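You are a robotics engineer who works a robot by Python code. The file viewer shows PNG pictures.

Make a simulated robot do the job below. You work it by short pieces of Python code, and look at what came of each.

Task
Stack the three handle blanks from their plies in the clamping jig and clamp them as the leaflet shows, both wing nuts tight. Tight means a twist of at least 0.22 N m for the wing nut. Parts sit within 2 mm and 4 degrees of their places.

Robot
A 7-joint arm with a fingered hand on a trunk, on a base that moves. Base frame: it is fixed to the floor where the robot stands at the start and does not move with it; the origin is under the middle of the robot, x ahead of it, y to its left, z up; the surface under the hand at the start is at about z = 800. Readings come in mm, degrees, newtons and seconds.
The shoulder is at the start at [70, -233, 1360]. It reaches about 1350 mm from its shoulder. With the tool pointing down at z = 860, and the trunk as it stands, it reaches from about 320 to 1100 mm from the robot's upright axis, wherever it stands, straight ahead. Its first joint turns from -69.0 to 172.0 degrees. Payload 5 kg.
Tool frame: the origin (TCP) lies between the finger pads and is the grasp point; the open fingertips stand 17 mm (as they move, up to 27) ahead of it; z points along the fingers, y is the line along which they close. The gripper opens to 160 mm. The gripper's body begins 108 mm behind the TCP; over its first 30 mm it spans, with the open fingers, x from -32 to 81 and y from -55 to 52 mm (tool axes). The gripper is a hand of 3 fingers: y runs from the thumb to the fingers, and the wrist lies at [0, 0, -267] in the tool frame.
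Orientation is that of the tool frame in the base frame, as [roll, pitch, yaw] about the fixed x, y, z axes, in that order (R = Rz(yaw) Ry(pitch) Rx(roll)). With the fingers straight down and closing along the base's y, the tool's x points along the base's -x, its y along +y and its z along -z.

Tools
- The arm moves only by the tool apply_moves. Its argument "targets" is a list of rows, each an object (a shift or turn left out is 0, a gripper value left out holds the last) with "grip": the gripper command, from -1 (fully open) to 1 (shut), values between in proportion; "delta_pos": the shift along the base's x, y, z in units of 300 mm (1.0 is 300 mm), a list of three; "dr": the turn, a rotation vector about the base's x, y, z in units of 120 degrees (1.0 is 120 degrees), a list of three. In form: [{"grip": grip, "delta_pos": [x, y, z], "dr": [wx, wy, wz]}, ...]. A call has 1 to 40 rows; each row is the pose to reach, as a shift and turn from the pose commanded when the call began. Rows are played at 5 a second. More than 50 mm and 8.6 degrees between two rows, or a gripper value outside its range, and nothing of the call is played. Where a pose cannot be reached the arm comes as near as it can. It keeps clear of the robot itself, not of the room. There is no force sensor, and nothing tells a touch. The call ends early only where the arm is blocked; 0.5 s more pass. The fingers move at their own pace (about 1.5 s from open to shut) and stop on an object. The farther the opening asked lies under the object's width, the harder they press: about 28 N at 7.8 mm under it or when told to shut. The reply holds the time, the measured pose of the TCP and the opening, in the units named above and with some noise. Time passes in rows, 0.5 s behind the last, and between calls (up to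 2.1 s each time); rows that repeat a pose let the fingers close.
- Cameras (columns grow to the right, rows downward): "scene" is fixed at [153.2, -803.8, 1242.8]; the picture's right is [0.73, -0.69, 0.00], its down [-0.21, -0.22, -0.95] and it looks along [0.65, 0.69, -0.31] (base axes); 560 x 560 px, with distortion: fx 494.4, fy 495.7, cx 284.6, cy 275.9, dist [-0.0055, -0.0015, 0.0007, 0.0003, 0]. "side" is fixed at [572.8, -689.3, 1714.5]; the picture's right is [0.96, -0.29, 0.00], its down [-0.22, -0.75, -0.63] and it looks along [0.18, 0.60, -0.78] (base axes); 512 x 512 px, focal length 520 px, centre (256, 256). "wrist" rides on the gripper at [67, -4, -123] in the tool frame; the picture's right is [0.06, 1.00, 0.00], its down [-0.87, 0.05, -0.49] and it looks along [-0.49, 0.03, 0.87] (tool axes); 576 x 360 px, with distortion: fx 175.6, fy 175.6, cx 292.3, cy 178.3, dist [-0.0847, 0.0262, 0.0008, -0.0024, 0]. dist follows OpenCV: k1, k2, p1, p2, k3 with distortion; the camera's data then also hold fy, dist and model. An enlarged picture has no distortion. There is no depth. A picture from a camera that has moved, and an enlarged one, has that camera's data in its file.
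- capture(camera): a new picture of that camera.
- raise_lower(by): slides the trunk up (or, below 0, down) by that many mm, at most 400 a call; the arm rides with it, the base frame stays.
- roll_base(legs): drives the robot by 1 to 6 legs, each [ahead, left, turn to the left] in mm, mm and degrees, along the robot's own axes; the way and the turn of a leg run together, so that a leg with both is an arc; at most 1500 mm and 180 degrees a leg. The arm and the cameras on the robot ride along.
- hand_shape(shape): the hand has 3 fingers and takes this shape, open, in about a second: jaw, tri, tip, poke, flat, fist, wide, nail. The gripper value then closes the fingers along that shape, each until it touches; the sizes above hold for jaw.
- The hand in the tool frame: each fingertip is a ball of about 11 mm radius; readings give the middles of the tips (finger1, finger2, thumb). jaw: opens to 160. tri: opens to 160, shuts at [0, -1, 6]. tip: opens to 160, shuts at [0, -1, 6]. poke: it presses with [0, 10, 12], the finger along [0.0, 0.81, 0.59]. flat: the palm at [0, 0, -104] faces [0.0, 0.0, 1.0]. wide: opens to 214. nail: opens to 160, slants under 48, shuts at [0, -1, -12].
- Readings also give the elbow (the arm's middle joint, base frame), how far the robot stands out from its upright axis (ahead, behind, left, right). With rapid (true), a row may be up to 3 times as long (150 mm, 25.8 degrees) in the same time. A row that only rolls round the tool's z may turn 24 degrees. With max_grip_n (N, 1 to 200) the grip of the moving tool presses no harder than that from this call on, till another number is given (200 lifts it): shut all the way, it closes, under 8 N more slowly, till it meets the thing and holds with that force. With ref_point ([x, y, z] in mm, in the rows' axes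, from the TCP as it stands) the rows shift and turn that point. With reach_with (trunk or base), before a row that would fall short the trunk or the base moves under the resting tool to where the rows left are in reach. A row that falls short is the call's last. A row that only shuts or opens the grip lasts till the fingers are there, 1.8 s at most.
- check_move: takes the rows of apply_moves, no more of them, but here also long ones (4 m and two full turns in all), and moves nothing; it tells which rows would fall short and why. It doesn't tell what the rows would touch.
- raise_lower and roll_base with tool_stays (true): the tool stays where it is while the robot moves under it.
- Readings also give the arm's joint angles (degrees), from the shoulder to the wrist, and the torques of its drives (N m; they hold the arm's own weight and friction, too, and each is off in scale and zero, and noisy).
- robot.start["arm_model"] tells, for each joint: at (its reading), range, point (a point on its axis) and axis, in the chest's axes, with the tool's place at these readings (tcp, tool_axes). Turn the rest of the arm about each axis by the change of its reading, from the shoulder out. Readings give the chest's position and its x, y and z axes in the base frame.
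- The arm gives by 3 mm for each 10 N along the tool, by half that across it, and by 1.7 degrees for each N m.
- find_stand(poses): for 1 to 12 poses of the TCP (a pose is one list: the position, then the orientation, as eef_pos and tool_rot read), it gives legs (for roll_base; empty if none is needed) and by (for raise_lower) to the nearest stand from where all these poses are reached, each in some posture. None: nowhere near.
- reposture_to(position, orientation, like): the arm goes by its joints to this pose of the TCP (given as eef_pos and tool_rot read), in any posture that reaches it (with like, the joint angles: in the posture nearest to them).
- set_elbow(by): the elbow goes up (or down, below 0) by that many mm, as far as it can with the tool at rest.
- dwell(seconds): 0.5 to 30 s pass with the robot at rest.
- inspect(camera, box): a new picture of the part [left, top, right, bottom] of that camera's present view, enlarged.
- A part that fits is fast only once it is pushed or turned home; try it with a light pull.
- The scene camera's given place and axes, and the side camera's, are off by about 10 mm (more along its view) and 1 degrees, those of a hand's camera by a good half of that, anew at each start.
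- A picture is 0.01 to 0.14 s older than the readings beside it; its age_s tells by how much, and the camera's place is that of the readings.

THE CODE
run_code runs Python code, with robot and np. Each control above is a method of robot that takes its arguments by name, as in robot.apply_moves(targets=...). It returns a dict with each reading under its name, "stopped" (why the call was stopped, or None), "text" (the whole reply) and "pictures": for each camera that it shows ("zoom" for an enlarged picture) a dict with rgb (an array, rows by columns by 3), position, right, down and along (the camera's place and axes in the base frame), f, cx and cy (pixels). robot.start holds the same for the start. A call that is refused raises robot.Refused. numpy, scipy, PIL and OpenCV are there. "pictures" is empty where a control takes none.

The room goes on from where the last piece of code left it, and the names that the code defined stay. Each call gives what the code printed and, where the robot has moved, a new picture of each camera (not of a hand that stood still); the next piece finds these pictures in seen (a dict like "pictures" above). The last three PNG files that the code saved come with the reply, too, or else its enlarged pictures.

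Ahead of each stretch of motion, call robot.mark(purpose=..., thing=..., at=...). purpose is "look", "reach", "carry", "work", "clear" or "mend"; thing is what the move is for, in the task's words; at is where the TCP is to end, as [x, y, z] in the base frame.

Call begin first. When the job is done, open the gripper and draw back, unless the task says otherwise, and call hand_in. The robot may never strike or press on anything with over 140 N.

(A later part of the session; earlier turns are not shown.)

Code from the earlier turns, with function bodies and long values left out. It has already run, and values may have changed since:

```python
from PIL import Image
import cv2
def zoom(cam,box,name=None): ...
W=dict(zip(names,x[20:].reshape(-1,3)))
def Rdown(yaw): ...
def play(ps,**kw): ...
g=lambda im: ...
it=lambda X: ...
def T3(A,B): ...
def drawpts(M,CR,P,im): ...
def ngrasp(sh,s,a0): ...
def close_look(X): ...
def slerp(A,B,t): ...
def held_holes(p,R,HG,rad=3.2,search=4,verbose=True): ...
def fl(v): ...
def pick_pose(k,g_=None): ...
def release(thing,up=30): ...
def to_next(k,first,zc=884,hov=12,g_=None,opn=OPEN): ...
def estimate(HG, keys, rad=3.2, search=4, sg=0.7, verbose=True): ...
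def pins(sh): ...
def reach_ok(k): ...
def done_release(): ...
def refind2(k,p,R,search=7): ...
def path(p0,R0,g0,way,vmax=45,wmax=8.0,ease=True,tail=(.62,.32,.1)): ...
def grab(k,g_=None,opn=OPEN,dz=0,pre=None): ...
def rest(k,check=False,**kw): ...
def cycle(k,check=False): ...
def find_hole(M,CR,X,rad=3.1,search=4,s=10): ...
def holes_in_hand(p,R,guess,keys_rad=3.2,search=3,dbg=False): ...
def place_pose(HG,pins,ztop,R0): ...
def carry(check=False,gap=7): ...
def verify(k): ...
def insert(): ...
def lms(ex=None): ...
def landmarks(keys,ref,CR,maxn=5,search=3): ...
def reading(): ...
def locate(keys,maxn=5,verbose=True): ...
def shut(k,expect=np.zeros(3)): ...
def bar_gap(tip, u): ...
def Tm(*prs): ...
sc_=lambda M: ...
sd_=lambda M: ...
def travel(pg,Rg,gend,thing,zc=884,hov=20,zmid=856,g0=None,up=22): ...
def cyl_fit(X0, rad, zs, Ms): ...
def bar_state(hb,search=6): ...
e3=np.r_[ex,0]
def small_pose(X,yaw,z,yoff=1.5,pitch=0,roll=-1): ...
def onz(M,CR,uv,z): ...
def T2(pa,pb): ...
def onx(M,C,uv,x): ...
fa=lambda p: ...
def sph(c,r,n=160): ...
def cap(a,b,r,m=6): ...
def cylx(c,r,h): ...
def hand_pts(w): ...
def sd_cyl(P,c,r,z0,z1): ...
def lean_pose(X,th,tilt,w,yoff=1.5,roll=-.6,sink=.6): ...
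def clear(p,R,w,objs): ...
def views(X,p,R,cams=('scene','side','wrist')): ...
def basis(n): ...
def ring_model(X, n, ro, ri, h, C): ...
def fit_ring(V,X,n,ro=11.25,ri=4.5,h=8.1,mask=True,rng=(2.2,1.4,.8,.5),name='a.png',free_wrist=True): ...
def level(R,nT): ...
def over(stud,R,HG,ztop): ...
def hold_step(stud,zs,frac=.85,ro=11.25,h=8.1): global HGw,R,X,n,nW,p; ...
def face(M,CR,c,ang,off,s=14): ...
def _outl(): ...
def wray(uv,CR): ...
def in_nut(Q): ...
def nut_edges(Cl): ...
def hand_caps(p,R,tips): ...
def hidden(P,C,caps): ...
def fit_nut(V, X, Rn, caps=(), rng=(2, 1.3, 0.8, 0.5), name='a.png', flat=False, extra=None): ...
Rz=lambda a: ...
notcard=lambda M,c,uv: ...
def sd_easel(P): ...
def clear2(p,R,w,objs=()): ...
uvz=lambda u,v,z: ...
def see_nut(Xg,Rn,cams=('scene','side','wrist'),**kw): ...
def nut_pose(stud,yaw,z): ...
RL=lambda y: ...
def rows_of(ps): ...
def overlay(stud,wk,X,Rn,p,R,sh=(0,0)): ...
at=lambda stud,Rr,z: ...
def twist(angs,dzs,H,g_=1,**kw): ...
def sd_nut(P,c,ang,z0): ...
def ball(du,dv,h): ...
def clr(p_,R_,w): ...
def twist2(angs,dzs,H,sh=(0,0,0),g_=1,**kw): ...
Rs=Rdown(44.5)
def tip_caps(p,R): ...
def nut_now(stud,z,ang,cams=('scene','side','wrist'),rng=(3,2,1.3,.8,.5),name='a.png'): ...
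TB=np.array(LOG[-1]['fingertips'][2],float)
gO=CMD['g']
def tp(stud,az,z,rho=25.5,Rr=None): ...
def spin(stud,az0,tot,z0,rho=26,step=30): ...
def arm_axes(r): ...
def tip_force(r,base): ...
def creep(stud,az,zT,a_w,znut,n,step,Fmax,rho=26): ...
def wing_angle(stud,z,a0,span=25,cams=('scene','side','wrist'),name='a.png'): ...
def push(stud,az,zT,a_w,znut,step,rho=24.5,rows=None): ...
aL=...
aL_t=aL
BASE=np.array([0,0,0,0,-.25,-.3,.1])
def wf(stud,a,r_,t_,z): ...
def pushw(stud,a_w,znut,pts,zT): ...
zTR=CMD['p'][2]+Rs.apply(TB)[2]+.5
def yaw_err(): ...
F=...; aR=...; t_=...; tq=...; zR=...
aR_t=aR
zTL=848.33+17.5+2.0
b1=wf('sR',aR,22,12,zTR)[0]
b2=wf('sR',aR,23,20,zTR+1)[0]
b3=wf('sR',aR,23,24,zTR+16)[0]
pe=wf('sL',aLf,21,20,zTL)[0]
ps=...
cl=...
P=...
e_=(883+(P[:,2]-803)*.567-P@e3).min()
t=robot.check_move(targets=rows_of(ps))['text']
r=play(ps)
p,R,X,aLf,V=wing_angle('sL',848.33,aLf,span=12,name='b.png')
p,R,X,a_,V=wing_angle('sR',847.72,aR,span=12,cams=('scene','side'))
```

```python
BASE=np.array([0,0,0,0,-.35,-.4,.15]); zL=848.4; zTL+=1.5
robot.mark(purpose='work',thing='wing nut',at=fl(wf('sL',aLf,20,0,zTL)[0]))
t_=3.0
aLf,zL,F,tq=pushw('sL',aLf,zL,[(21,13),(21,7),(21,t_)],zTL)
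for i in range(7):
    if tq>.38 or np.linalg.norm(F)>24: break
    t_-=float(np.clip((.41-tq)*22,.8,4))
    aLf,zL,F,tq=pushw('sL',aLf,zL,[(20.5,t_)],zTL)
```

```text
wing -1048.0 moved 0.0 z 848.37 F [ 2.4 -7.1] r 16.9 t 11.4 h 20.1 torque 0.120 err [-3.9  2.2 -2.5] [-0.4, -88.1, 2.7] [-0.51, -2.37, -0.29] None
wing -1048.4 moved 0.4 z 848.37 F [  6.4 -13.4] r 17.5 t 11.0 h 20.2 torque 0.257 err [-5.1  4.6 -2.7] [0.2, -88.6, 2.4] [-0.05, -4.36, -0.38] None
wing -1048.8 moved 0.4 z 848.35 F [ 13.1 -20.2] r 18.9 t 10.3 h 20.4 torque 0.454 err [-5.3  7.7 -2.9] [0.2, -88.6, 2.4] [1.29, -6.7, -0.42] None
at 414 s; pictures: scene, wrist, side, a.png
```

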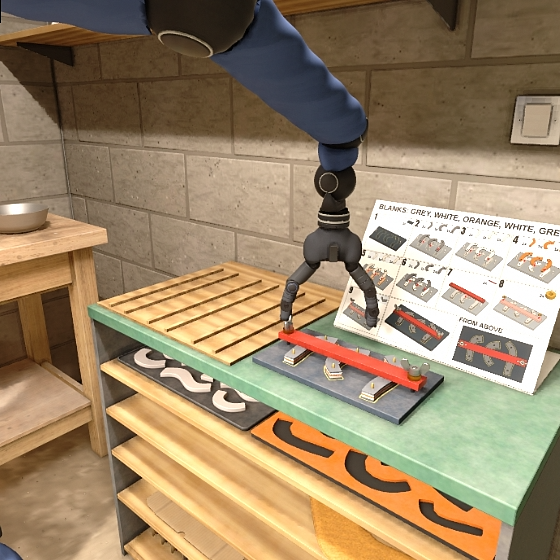

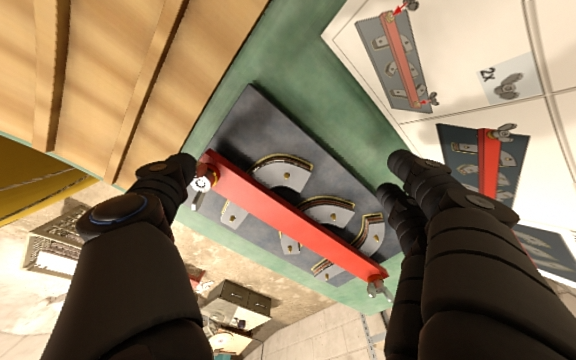

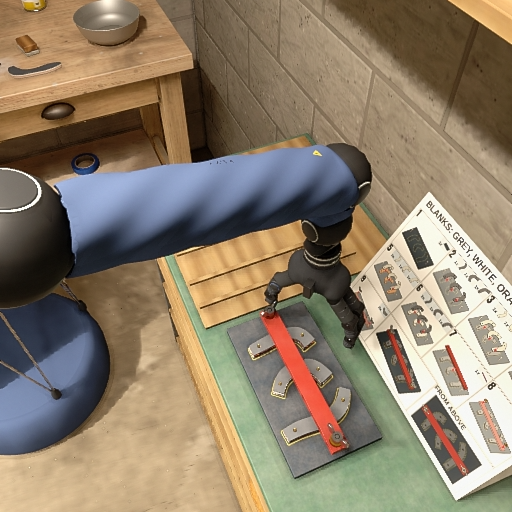

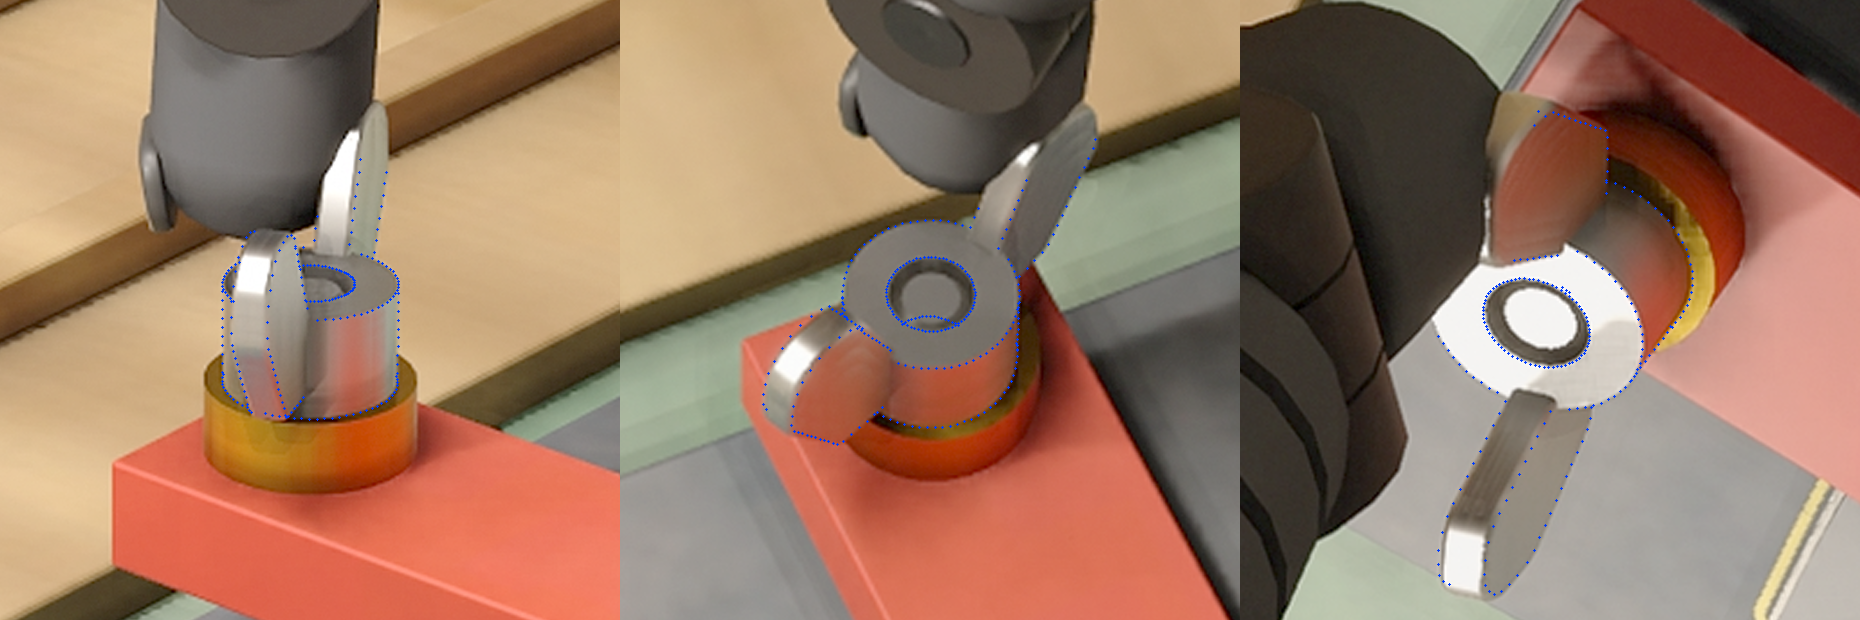

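```python
b1=wf('sL',aLf,21,10,zTL)[0]; b2=wf('sL',aLf,21,23,zTL+2)[0]; b3=wf('sL',aLf,20,30,zTL+22)[0]
pe=np.array([660.,-110.,1030.]); Re=Rdown(90)
ps=[(b1,Rs,gO),(b2,Rs,gO),(b3,Rs,gO)]+path(b3,Rs,gO,[(b3+[-18,8,45],slerp(Rs,Re,.12),-.9),(pe,Re,-1)],vmax=42)
t=robot.check_move(targets=rows_of(ps))['text']; print(len(ps),t[:60]); assert t.startswith('every')
robot.mark(purpose='clear',thing='wing nut',at=fl(pe))
r=play(ps)
p,R,X,a1_,V=wing_angle('sL',848.35,aLf,span=12,cams=('scene','wrist'),name=None); print('left',a1_-aLf,X)
p,R,X,a2_,V=wing_angle('sR',847.72,aR,span=12,cams=('scene','side'),name=None); print('right',a2_-aR,X)
a=zoom('scene',[255,300,445,430]); b=zoom('side',[225,295,395,485])
Image.fromarray(g(cv2.resize(a['rgb'],None,fx=2.6,fy=2.6,interpolation=cv2.INTER_CUBIC))).save('a.png')
Image.fromarray(g(cv2.resize(b['rgb'],None,fx=2,fy=2,interpolation=cv2.INTER_CUBIC))).save('b.png')
```

```text
12 every row is in reach
fingertips at the last pose, as now be
t 416.8 pos [658.5, -109.3, 1028.4] rot [-180.0, 0.2, 89.8] err [-1.5  0.7 -1.6] [-0.2  0.  -0.2] w 159.6 stopped None
left 0.4032863528843791 [ 750.94047959 -153.80409698  848.4885926 ]
right 0.9747529468843368 [ 783.54848644 -422.6439181   847.73344479]
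at 417 s; pictures: scene, wrist, side, a.png, b.png
```

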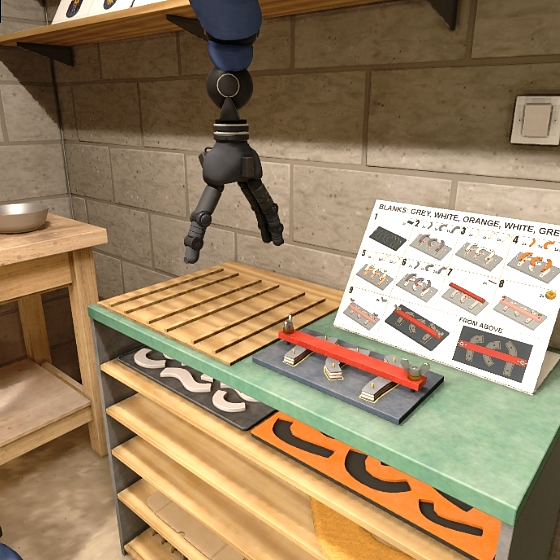

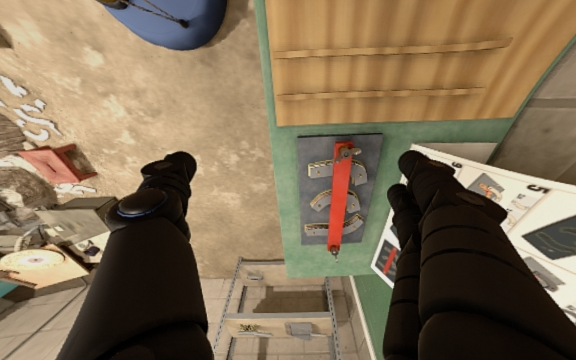

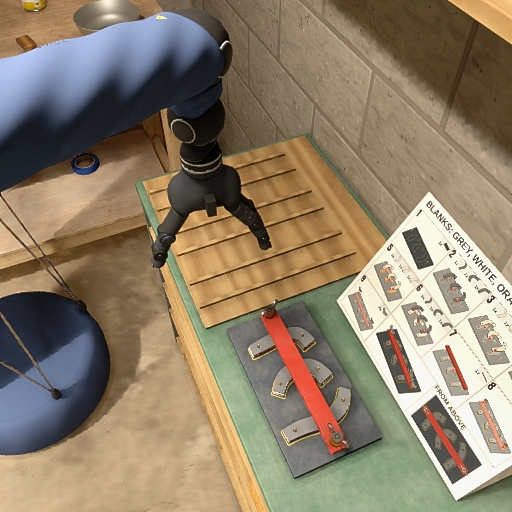

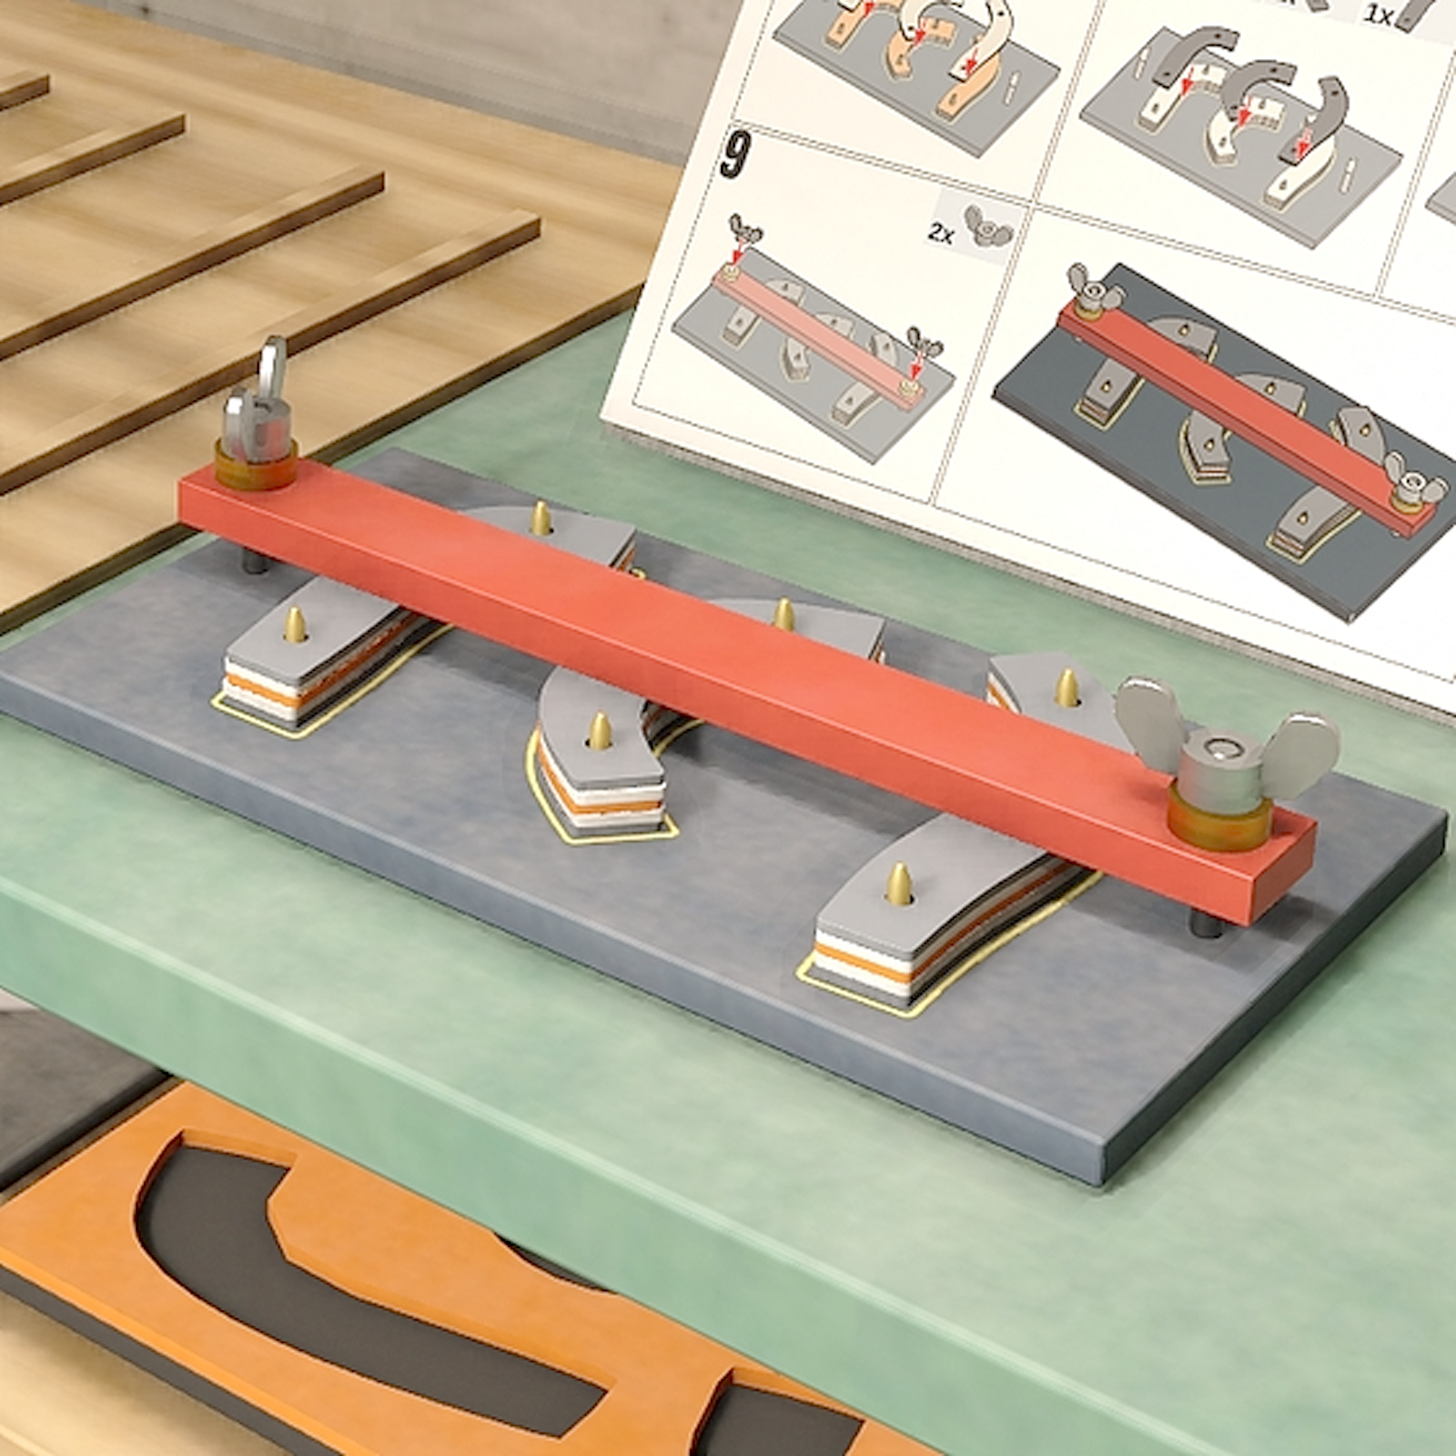

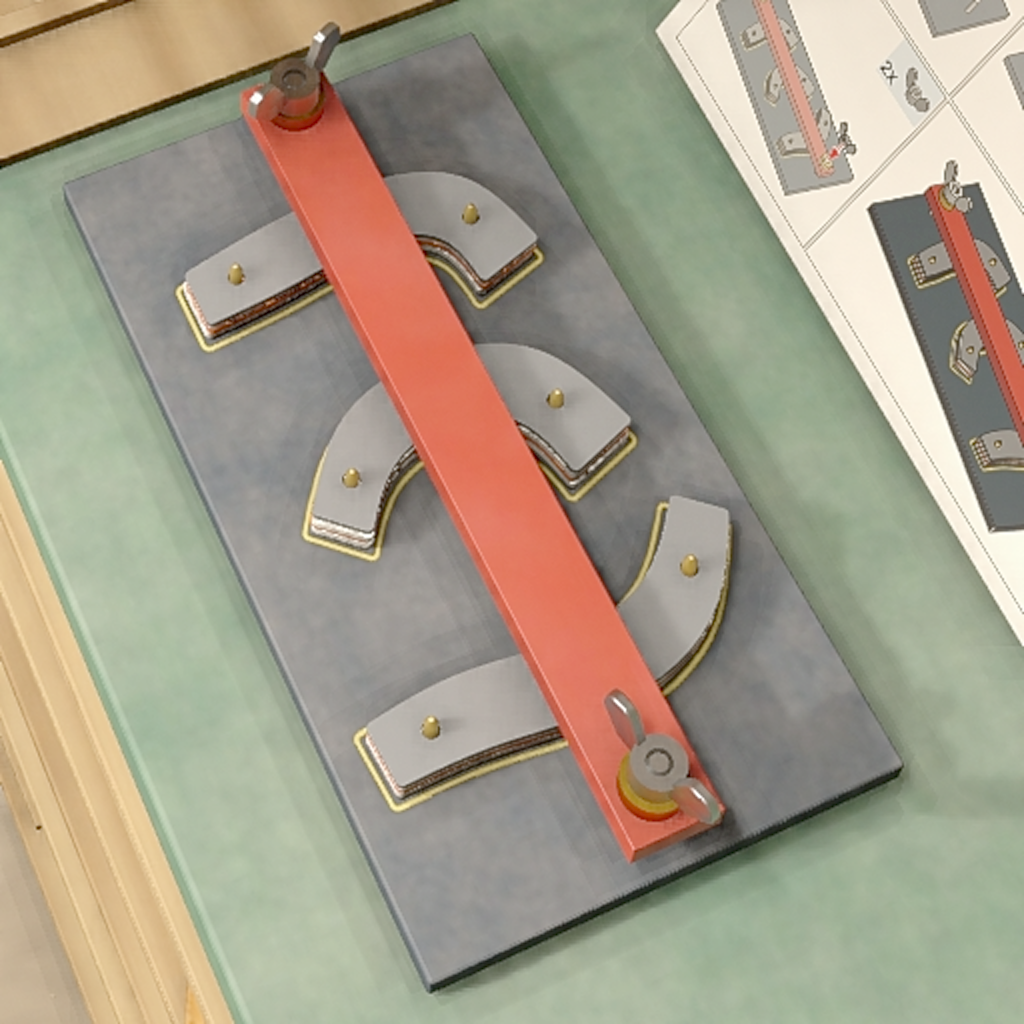

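```python
rows=[]
for c in('scene','side'):
    a=cv2.resize(robot.start['pictures'][c]['rgb'],(560,560)); b=cv2.resize(robot.capture(camera=c)['pictures'][c]['rgb'],(560,560))
    af,bf=[cv2.GaussianBlur(x.astype(np.float32),(0,0),1) for x in(a,b)]; bf*=np.median(af)/np.median(bf)
    rows.append(np.hstack([a,b,np.clip(np.abs(af-bf)*3,0,255).astype(np.uint8)]))
Image.fromarray(np.vstack(rows)).save('a.png')
```

```text
at 417 s; pictures: a.png
```

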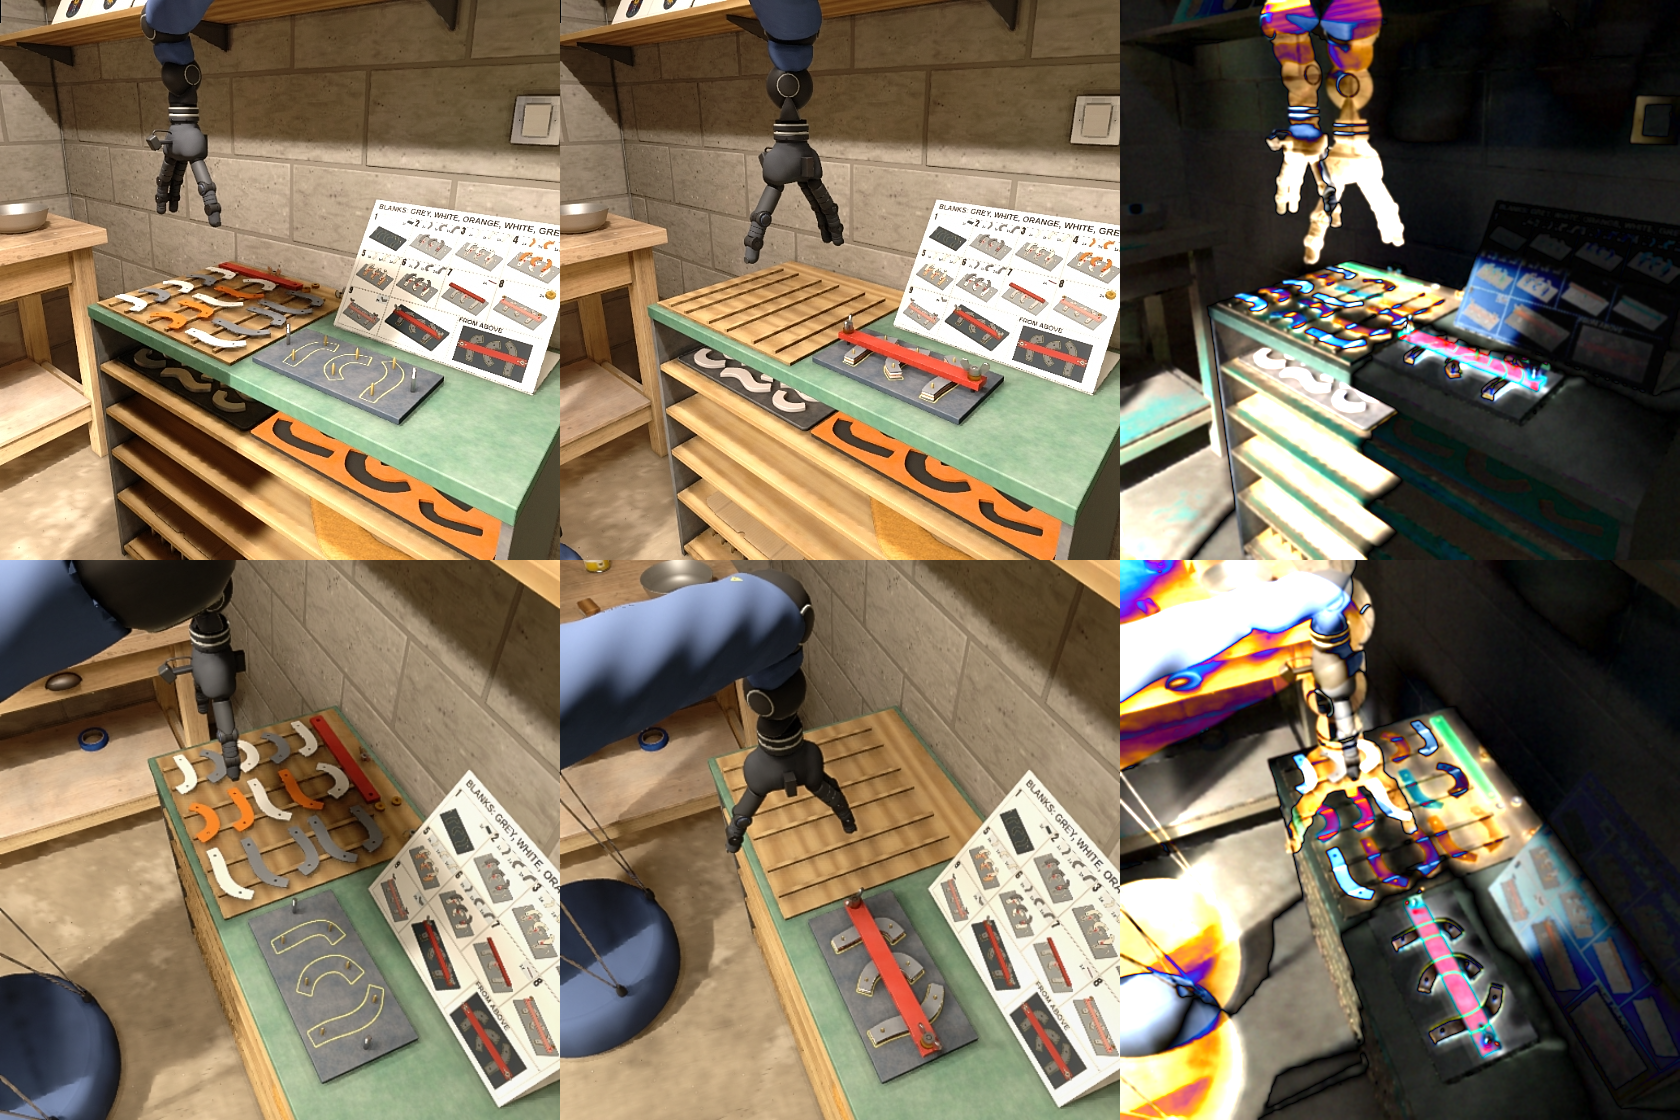

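Request:
hand_in()

```text
Handed in.
```

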